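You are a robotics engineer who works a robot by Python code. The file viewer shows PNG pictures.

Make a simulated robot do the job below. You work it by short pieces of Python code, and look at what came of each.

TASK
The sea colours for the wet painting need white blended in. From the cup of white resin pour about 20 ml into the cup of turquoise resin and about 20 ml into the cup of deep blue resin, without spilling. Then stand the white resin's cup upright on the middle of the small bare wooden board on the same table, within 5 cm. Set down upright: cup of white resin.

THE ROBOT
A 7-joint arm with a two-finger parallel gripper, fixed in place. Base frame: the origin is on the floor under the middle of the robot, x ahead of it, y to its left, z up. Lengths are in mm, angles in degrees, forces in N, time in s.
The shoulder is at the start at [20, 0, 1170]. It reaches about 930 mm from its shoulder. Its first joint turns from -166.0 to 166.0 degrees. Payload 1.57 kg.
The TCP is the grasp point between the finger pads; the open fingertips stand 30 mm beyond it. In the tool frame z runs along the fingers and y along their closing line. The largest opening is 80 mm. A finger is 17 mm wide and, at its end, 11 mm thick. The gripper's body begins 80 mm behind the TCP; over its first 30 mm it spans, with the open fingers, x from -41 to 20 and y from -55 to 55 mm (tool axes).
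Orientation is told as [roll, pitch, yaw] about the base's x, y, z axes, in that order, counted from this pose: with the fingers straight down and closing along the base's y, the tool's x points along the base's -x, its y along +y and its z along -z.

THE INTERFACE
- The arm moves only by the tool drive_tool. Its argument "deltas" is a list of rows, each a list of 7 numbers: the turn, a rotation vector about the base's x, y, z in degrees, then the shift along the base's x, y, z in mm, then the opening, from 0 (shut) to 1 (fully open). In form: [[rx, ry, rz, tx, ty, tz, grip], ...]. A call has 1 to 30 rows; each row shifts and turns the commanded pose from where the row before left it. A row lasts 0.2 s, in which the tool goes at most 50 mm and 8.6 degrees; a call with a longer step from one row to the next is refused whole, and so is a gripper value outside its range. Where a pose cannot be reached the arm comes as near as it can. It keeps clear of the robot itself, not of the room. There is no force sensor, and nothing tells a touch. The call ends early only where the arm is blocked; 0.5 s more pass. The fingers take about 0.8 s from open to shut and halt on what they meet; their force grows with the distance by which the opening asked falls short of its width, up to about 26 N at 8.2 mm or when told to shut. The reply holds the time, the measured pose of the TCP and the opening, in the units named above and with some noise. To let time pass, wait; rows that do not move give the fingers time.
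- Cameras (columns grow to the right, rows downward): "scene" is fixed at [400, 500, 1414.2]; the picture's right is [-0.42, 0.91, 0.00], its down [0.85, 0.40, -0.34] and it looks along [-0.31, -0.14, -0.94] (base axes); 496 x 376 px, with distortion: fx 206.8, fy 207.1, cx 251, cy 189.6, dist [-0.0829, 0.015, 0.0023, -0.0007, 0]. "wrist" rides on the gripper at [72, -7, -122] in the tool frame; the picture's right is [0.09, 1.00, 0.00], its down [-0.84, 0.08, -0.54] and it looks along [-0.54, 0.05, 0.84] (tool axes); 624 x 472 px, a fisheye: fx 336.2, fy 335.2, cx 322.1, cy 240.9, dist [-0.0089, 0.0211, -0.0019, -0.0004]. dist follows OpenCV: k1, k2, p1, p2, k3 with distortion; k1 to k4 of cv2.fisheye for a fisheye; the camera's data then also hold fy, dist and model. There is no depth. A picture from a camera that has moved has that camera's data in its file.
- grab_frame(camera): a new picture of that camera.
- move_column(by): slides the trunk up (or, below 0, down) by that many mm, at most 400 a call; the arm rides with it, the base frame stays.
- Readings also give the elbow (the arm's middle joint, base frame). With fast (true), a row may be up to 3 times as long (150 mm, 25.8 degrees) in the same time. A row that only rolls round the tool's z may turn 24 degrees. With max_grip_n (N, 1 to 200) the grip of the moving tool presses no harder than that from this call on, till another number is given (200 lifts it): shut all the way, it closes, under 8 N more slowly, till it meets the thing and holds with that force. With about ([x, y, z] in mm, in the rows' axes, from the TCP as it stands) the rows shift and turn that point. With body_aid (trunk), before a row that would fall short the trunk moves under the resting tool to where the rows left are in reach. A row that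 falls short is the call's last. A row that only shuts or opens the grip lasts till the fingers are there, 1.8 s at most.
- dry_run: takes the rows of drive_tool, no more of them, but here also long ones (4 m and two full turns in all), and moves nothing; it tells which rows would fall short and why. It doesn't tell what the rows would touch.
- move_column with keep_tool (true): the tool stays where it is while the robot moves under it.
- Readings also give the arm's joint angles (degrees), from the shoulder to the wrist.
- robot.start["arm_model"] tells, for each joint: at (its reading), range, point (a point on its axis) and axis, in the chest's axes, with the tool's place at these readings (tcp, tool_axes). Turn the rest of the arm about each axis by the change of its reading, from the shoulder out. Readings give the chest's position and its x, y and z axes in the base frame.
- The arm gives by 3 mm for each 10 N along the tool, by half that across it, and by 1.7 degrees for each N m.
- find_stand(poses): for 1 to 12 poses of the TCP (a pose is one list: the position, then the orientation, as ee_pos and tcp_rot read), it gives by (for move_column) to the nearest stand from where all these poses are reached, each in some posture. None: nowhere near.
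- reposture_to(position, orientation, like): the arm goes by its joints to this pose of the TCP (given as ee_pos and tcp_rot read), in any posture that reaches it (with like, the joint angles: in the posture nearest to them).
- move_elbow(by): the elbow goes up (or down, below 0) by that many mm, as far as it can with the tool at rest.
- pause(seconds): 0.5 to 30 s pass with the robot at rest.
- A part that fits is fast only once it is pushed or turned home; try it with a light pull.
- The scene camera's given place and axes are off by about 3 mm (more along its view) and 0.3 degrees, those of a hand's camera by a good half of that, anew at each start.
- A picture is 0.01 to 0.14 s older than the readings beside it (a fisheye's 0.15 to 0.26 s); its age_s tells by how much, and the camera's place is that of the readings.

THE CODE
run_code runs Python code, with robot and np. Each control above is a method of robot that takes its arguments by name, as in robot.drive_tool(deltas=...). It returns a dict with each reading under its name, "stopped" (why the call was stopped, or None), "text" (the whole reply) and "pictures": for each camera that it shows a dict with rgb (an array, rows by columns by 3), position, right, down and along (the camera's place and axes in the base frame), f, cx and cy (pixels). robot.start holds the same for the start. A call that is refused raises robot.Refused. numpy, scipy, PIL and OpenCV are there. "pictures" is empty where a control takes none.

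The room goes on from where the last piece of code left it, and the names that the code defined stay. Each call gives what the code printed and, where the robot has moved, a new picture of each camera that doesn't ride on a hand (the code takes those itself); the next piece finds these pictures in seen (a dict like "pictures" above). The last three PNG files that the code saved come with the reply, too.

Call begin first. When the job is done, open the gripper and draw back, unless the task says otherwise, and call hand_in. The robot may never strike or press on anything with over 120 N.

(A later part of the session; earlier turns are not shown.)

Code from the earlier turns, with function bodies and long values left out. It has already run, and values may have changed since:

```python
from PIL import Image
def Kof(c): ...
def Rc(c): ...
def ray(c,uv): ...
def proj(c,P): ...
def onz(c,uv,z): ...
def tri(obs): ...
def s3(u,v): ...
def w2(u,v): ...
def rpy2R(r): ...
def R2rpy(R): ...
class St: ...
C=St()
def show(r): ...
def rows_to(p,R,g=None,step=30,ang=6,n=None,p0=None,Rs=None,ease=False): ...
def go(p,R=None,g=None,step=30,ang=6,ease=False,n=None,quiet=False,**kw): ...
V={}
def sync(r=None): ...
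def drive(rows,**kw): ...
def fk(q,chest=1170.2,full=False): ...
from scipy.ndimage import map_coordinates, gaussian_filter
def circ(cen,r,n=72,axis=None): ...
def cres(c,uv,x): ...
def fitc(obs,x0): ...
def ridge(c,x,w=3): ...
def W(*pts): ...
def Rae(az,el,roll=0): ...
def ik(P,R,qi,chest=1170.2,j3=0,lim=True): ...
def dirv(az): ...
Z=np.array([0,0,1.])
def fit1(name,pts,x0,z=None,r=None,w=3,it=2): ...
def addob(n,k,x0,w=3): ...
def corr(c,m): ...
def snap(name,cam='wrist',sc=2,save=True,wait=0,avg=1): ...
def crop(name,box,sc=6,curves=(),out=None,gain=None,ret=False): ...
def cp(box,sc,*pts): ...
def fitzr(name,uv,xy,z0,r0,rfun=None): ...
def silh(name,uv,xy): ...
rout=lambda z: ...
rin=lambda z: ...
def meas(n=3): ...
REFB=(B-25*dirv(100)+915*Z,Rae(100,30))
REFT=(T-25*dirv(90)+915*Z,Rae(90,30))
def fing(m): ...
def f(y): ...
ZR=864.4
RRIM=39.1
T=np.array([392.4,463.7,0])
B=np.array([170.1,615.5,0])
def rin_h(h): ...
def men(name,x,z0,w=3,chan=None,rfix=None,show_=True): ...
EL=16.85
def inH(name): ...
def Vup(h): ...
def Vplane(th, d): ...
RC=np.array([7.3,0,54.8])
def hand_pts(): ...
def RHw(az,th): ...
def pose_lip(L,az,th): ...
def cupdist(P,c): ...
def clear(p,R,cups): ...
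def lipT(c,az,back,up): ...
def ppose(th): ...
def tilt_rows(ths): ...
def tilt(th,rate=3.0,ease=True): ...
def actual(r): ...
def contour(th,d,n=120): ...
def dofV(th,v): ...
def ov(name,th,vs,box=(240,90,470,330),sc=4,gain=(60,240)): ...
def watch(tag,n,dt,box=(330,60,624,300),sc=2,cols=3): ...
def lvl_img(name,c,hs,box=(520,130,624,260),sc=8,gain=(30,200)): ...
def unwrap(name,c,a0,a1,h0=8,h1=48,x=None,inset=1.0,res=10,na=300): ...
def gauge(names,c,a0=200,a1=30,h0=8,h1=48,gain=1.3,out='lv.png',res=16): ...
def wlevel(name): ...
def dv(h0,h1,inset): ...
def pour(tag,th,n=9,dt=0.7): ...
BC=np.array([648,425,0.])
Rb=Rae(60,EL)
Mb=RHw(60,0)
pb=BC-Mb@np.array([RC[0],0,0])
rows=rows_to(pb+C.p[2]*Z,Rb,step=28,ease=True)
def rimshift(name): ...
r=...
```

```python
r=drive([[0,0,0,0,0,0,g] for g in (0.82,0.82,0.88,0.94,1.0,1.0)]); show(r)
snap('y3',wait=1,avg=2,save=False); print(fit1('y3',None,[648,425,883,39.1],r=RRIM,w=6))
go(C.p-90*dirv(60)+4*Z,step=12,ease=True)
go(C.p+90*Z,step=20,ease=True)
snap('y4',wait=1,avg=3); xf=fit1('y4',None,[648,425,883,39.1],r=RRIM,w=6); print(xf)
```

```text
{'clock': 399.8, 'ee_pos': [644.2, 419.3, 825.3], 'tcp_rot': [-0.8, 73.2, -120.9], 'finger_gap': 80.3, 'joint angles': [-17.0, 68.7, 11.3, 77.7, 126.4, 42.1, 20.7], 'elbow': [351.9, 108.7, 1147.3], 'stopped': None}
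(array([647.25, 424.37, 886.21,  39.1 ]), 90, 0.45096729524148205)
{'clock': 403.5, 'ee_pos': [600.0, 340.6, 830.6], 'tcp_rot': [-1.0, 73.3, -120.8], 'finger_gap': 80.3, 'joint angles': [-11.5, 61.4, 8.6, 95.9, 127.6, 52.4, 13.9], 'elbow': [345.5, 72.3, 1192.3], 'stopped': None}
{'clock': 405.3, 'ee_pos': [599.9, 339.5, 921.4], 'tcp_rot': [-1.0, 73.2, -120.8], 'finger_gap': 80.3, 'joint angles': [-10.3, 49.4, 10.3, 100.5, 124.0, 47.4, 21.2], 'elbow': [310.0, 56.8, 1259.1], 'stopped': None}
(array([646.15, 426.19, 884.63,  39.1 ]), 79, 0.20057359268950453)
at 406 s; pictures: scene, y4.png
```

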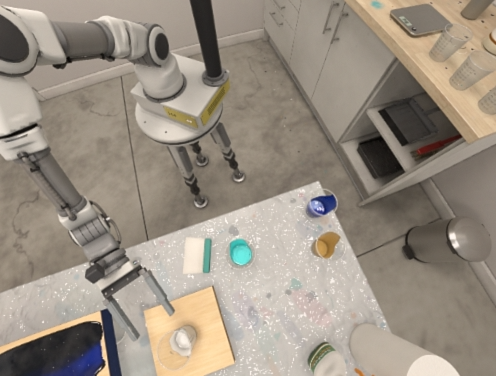

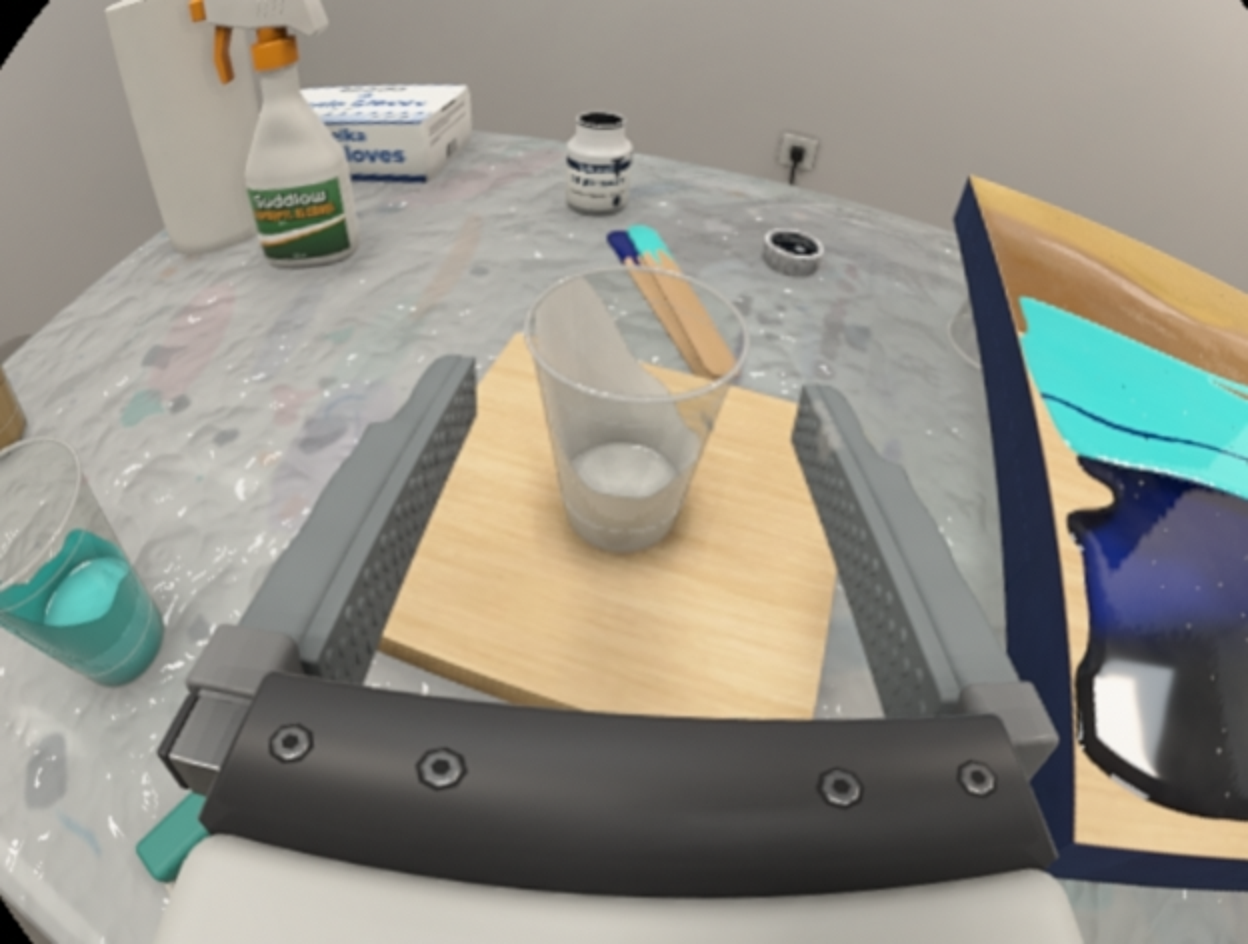

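```python
go(C.p+60*Z,step=25)
go(REFT[0]+60*Z,REFT[1],ease=True,step=35); go(*REFT); snap('refT1',wait=0.7,avg=4,save=False)
go(C.p+40*Z); go(REFB[0]+40*Z,REFB[1],ease=True,step=35); go(*REFB); snap('refB1',wait=0.7,avg=4,save=False)
print(fit1('refT1',None,[392,463,ZR,39],r=RRIM,w=5),fit1('refB1',None,[170,615,ZR,39],r=RRIM,w=5))
bx=(160,130,480,360)
Image.fromarray(np.vstack([np.hstack([crop(n,bx,3,ret=True) for n in pr]) for pr in(('refT0','refT1'),('refB0','refB1'))])).save('cmp.png')
gauge(['refT0','refT1'],T,a0=170,a1=10,h0=4,h1=36,gain=1.0,res=20,out='g1.png'); gauge(['refB0','refB1'],B,a0=180,a1=20,h0=4,h1=36,gain=1.4,res=20,out='g2.png')
Image.fromarray(np.hstack([np.array(Image.open(f)) for f in('g1.png','g2.png')])).save('g.png')
go(C.p+100*Z); go([150,470,1060],Rae(105,35))
snap('s9','scene',save=False,avg=3,wait=0.5)
Image.fromarray(np.hstack([crop(n,(90,150,420,376),3,ret=True) for n in('s0','s9')])).save('sc.png')
```

```text
{'clock': 407.4, 'ee_pos': [598.4, 339.8, 980.6], 'tcp_rot': [-1.0, 73.2, -120.9], 'finger_gap': 80.3, 'joint angles': [-9.4, 42.0, 11.5, 101.6, 119.9, 43.6, 28.3], 'elbow': [281.6, 48.0, 1295.6], 'stopped': None}
{'clock': 409.9, 'ee_pos': [393.4, 437.0, 974.1], 'tcp_rot': [-0.1, 59.9, -90.3], 'finger_gap': 80.3, 'joint angles': [-19.0, 32.4, 17.4, 112.6, 92.7, 38.9, 41.7], 'elbow': [221.6, 83.1, 1336.6], 'stopped': None}
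{'clock': 410.9, 'ee_pos': [392.7, 437.0, 912.2], 'tcp_rot': [0.0, 59.9, -90.2], 'finger_gap': 80.3, 'joint angles': [-20.0, 40.2, 16.2, 112.7, 100.6, 39.5, 29.4], 'elbow': [260.0, 98.0, 1302.2], 'stopped': None}
{'clock': 412.5, 'ee_pos': [392.9, 437.2, 953.3], 'tcp_rot': [0.0, 59.8, -90.2], 'finger_gap': 80.3, 'joint angles': [-19.6, 34.8, 16.7, 112.9, 95.6, 39.0, 37.5], 'elbow': [234.1, 86.6, 1326.1], 'stopped': None}
{'clock': 415.3, 'ee_pos': [173.8, 592.5, 953.4], 'tcp_rot': [-0.1, 59.7, -80.2], 'finger_gap': 80.3, 'joint angles': [-45.0, 36.0, 24.7, 113.3, 126.9, 26.0, 18.8], 'elbow': [176.8, 177.7, 1323.1], 'stopped': None}
{'clock': 416.1, 'ee_pos': [175.1, 591.0, 913.0], 'tcp_rot': [0.0, 60.0, -80.1], 'finger_gap': 80.3, 'joint angles': [-47.8, 40.7, 21.0, 113.3, 131.8, 30.2, 12.2], 'elbow': [186.1, 199.7, 1301.6], 'stopped': None}
(array([391.45, 464.25, 864.54,  39.1 ]), 82, 0.19011793572662938) (array([169.35, 615.33, 863.17,  39.1 ]), 113, 0.013725540063019046)
{'clock': 418.1, 'ee_pos': [175.7, 589.9, 1013.2], 'tcp_rot': [0.2, 59.7, -80.3], 'finger_gap': 80.3, 'joint angles': [-39.0, 29.9, 32.1, 112.1, 113.8, 19.9, 34.0], 'elbow': [167.9, 143.5, 1347.4], 'stopped': None}
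{'clock': 419.6, 'ee_pos': [151.2, 470.5, 1058.4], 'tcp_rot': [-0.5, 55.0, -75.5], 'finger_gap': 80.3, 'joint angles': [-25.7, 8.3, 35.2, 128.0, 87.1, 31.7, 60.3], 'elbow': [80.9, 55.2, 1401.8], 'stopped': None}
at 420 s; pictures: scene, g2.png, g.png, sc.png
```

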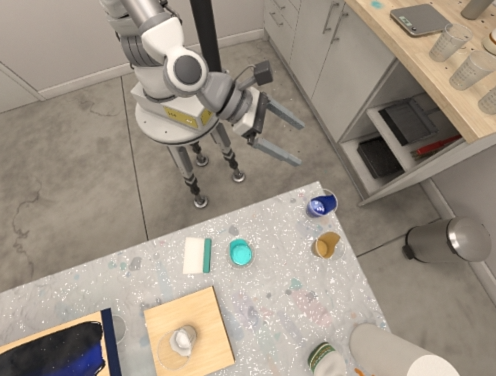

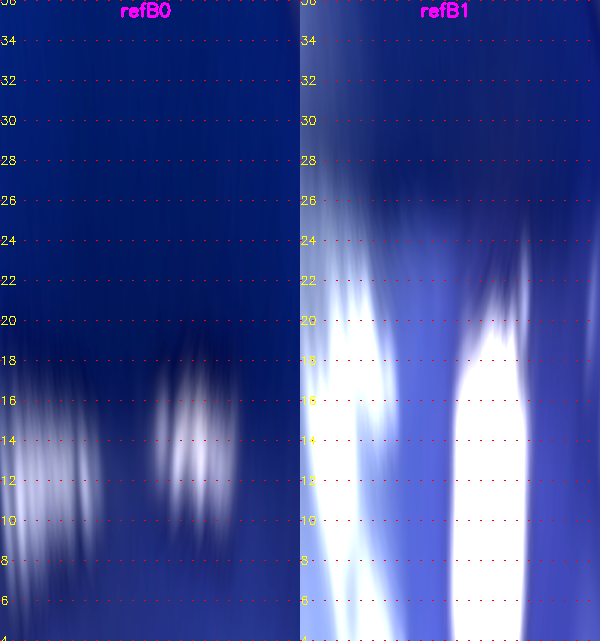

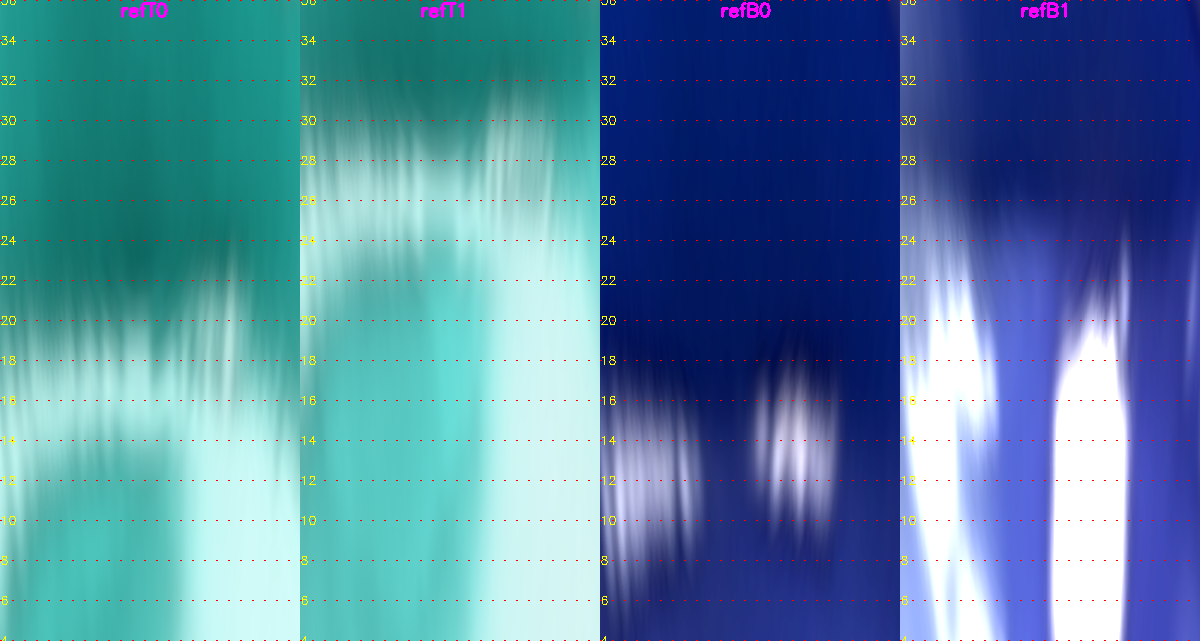

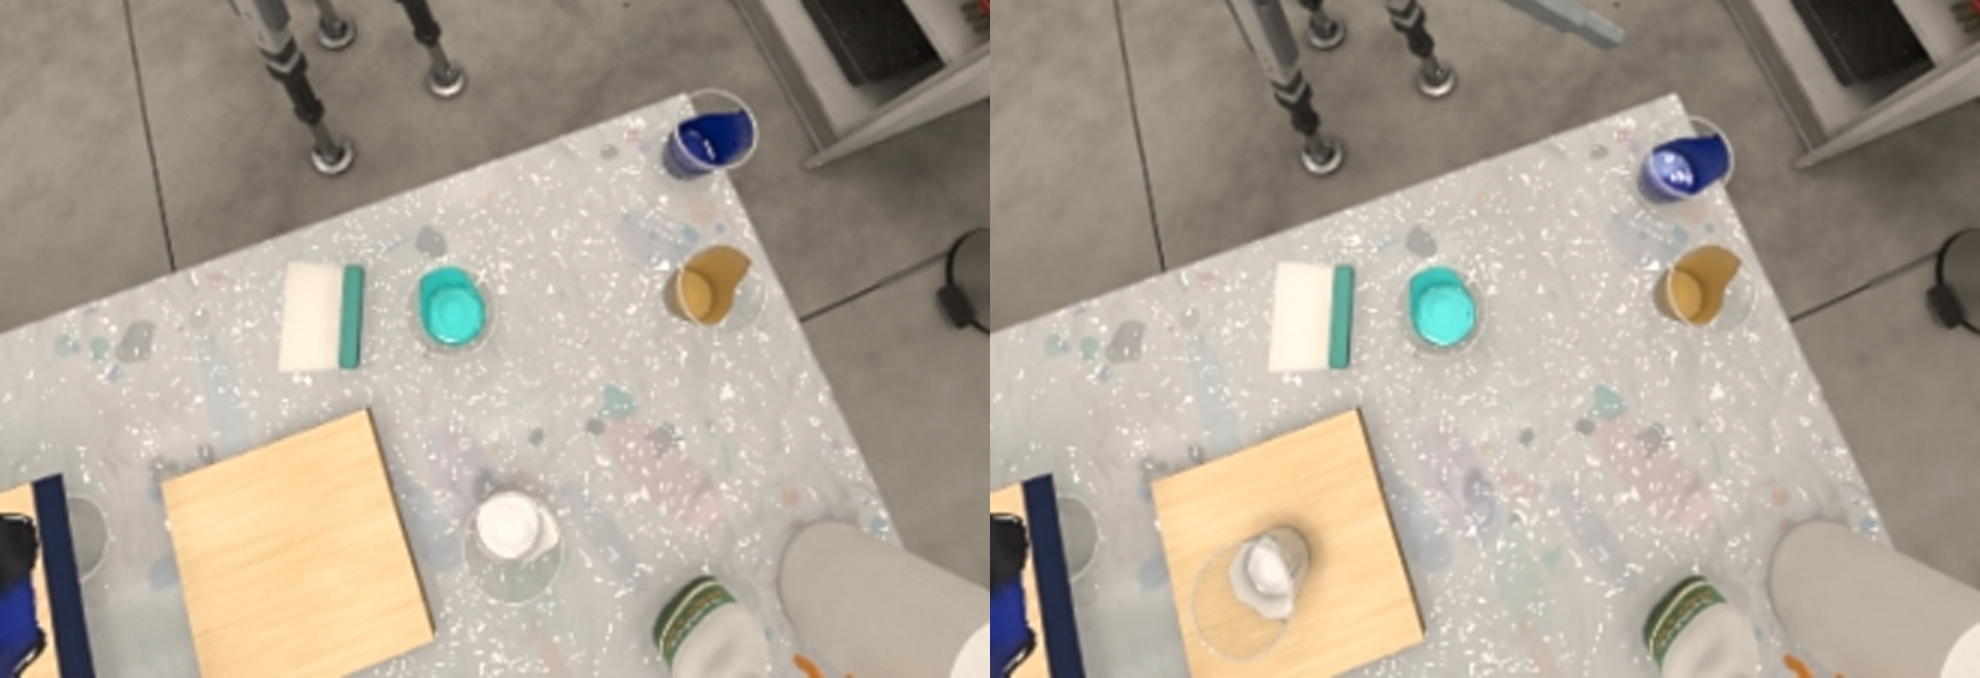

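View /workdir/runs/start0/cmp.png

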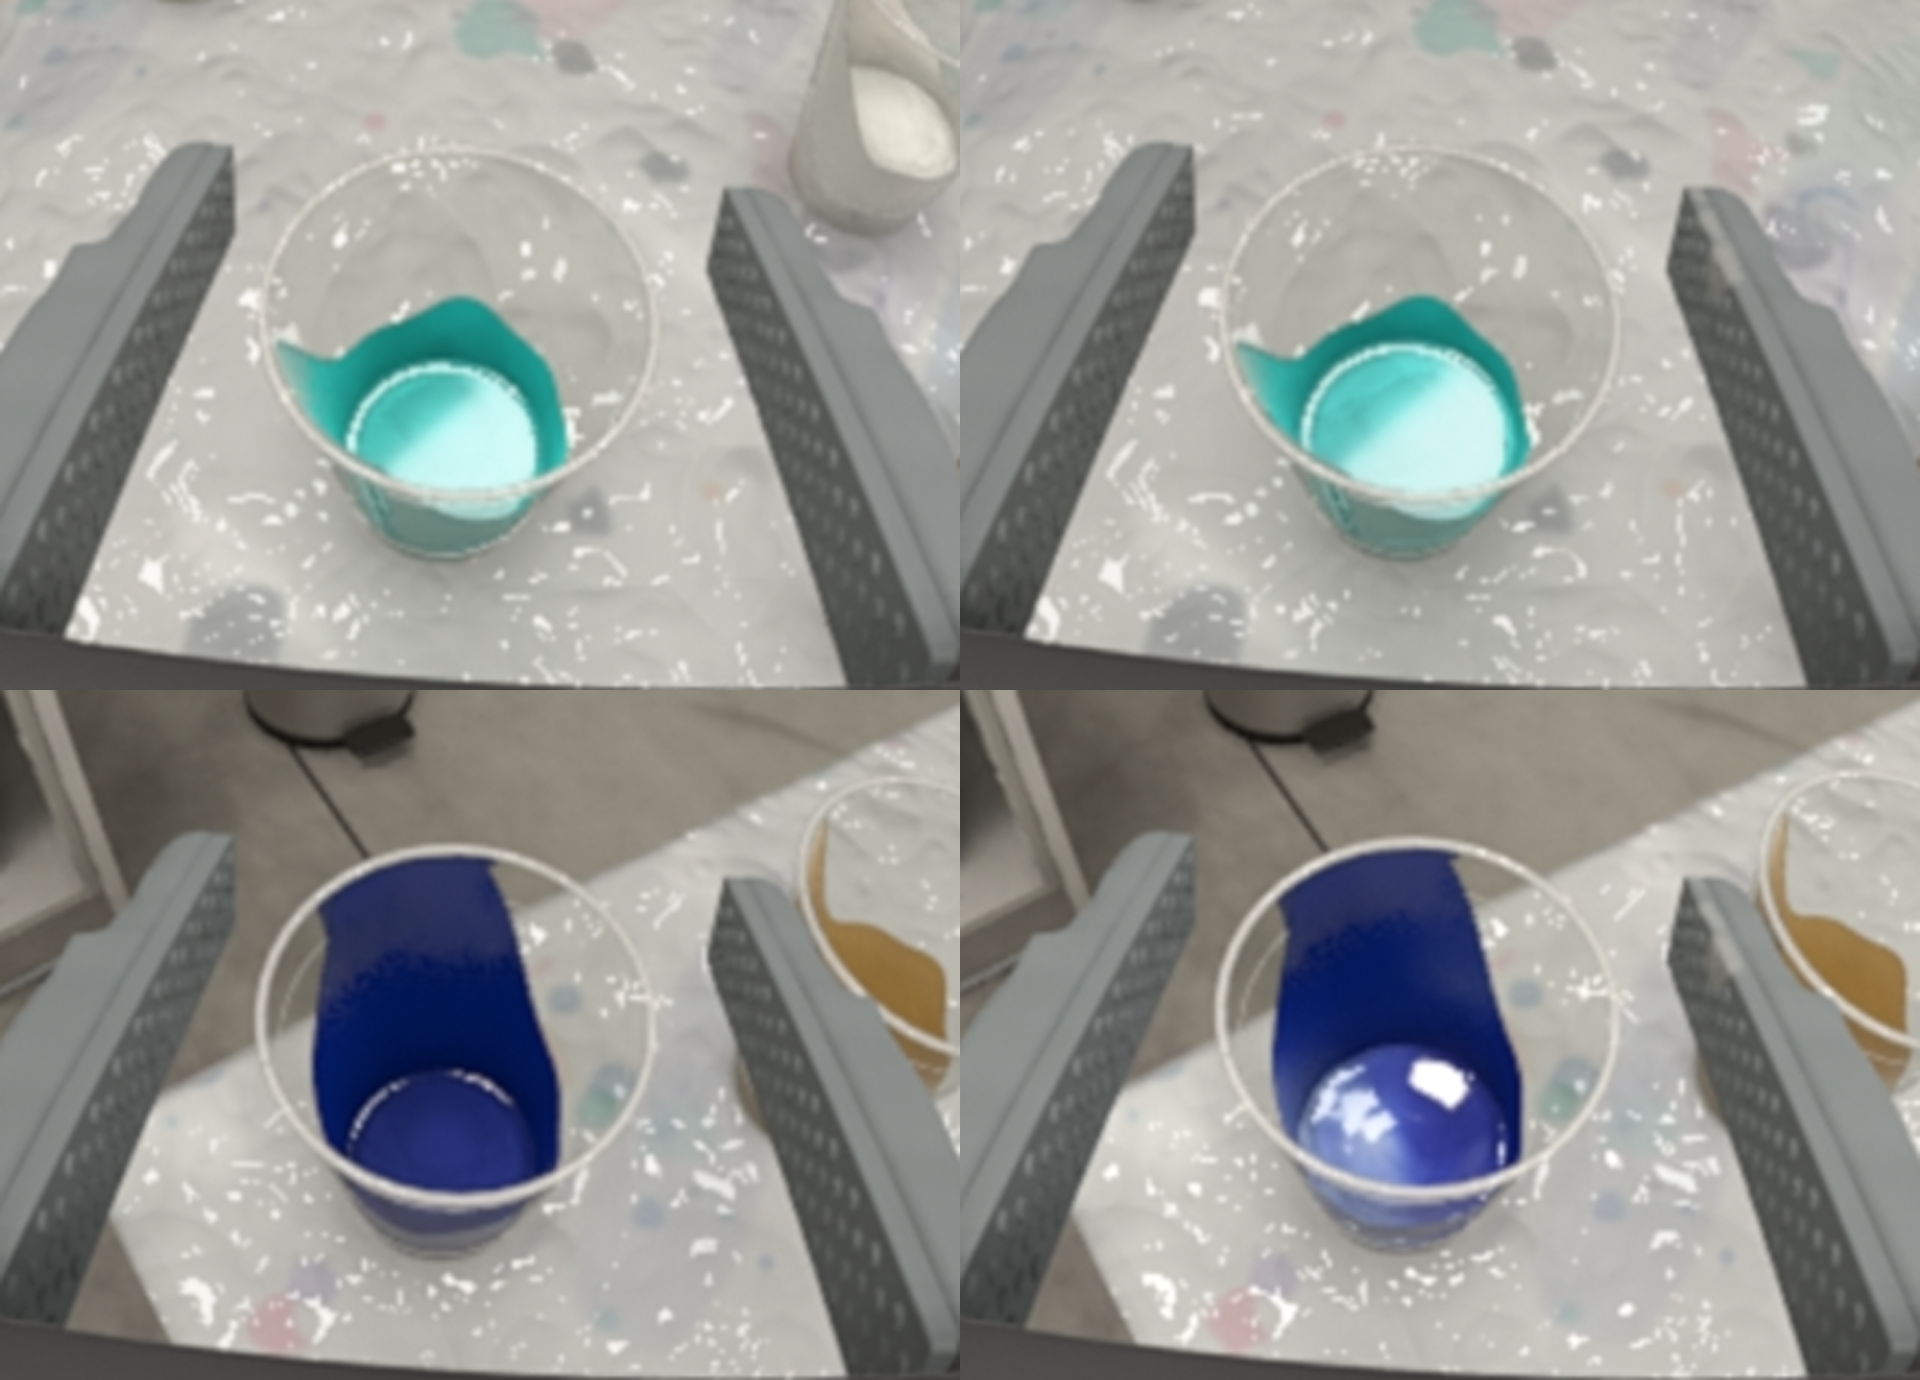

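Request:
hand_in()

```text
Handed in.
```

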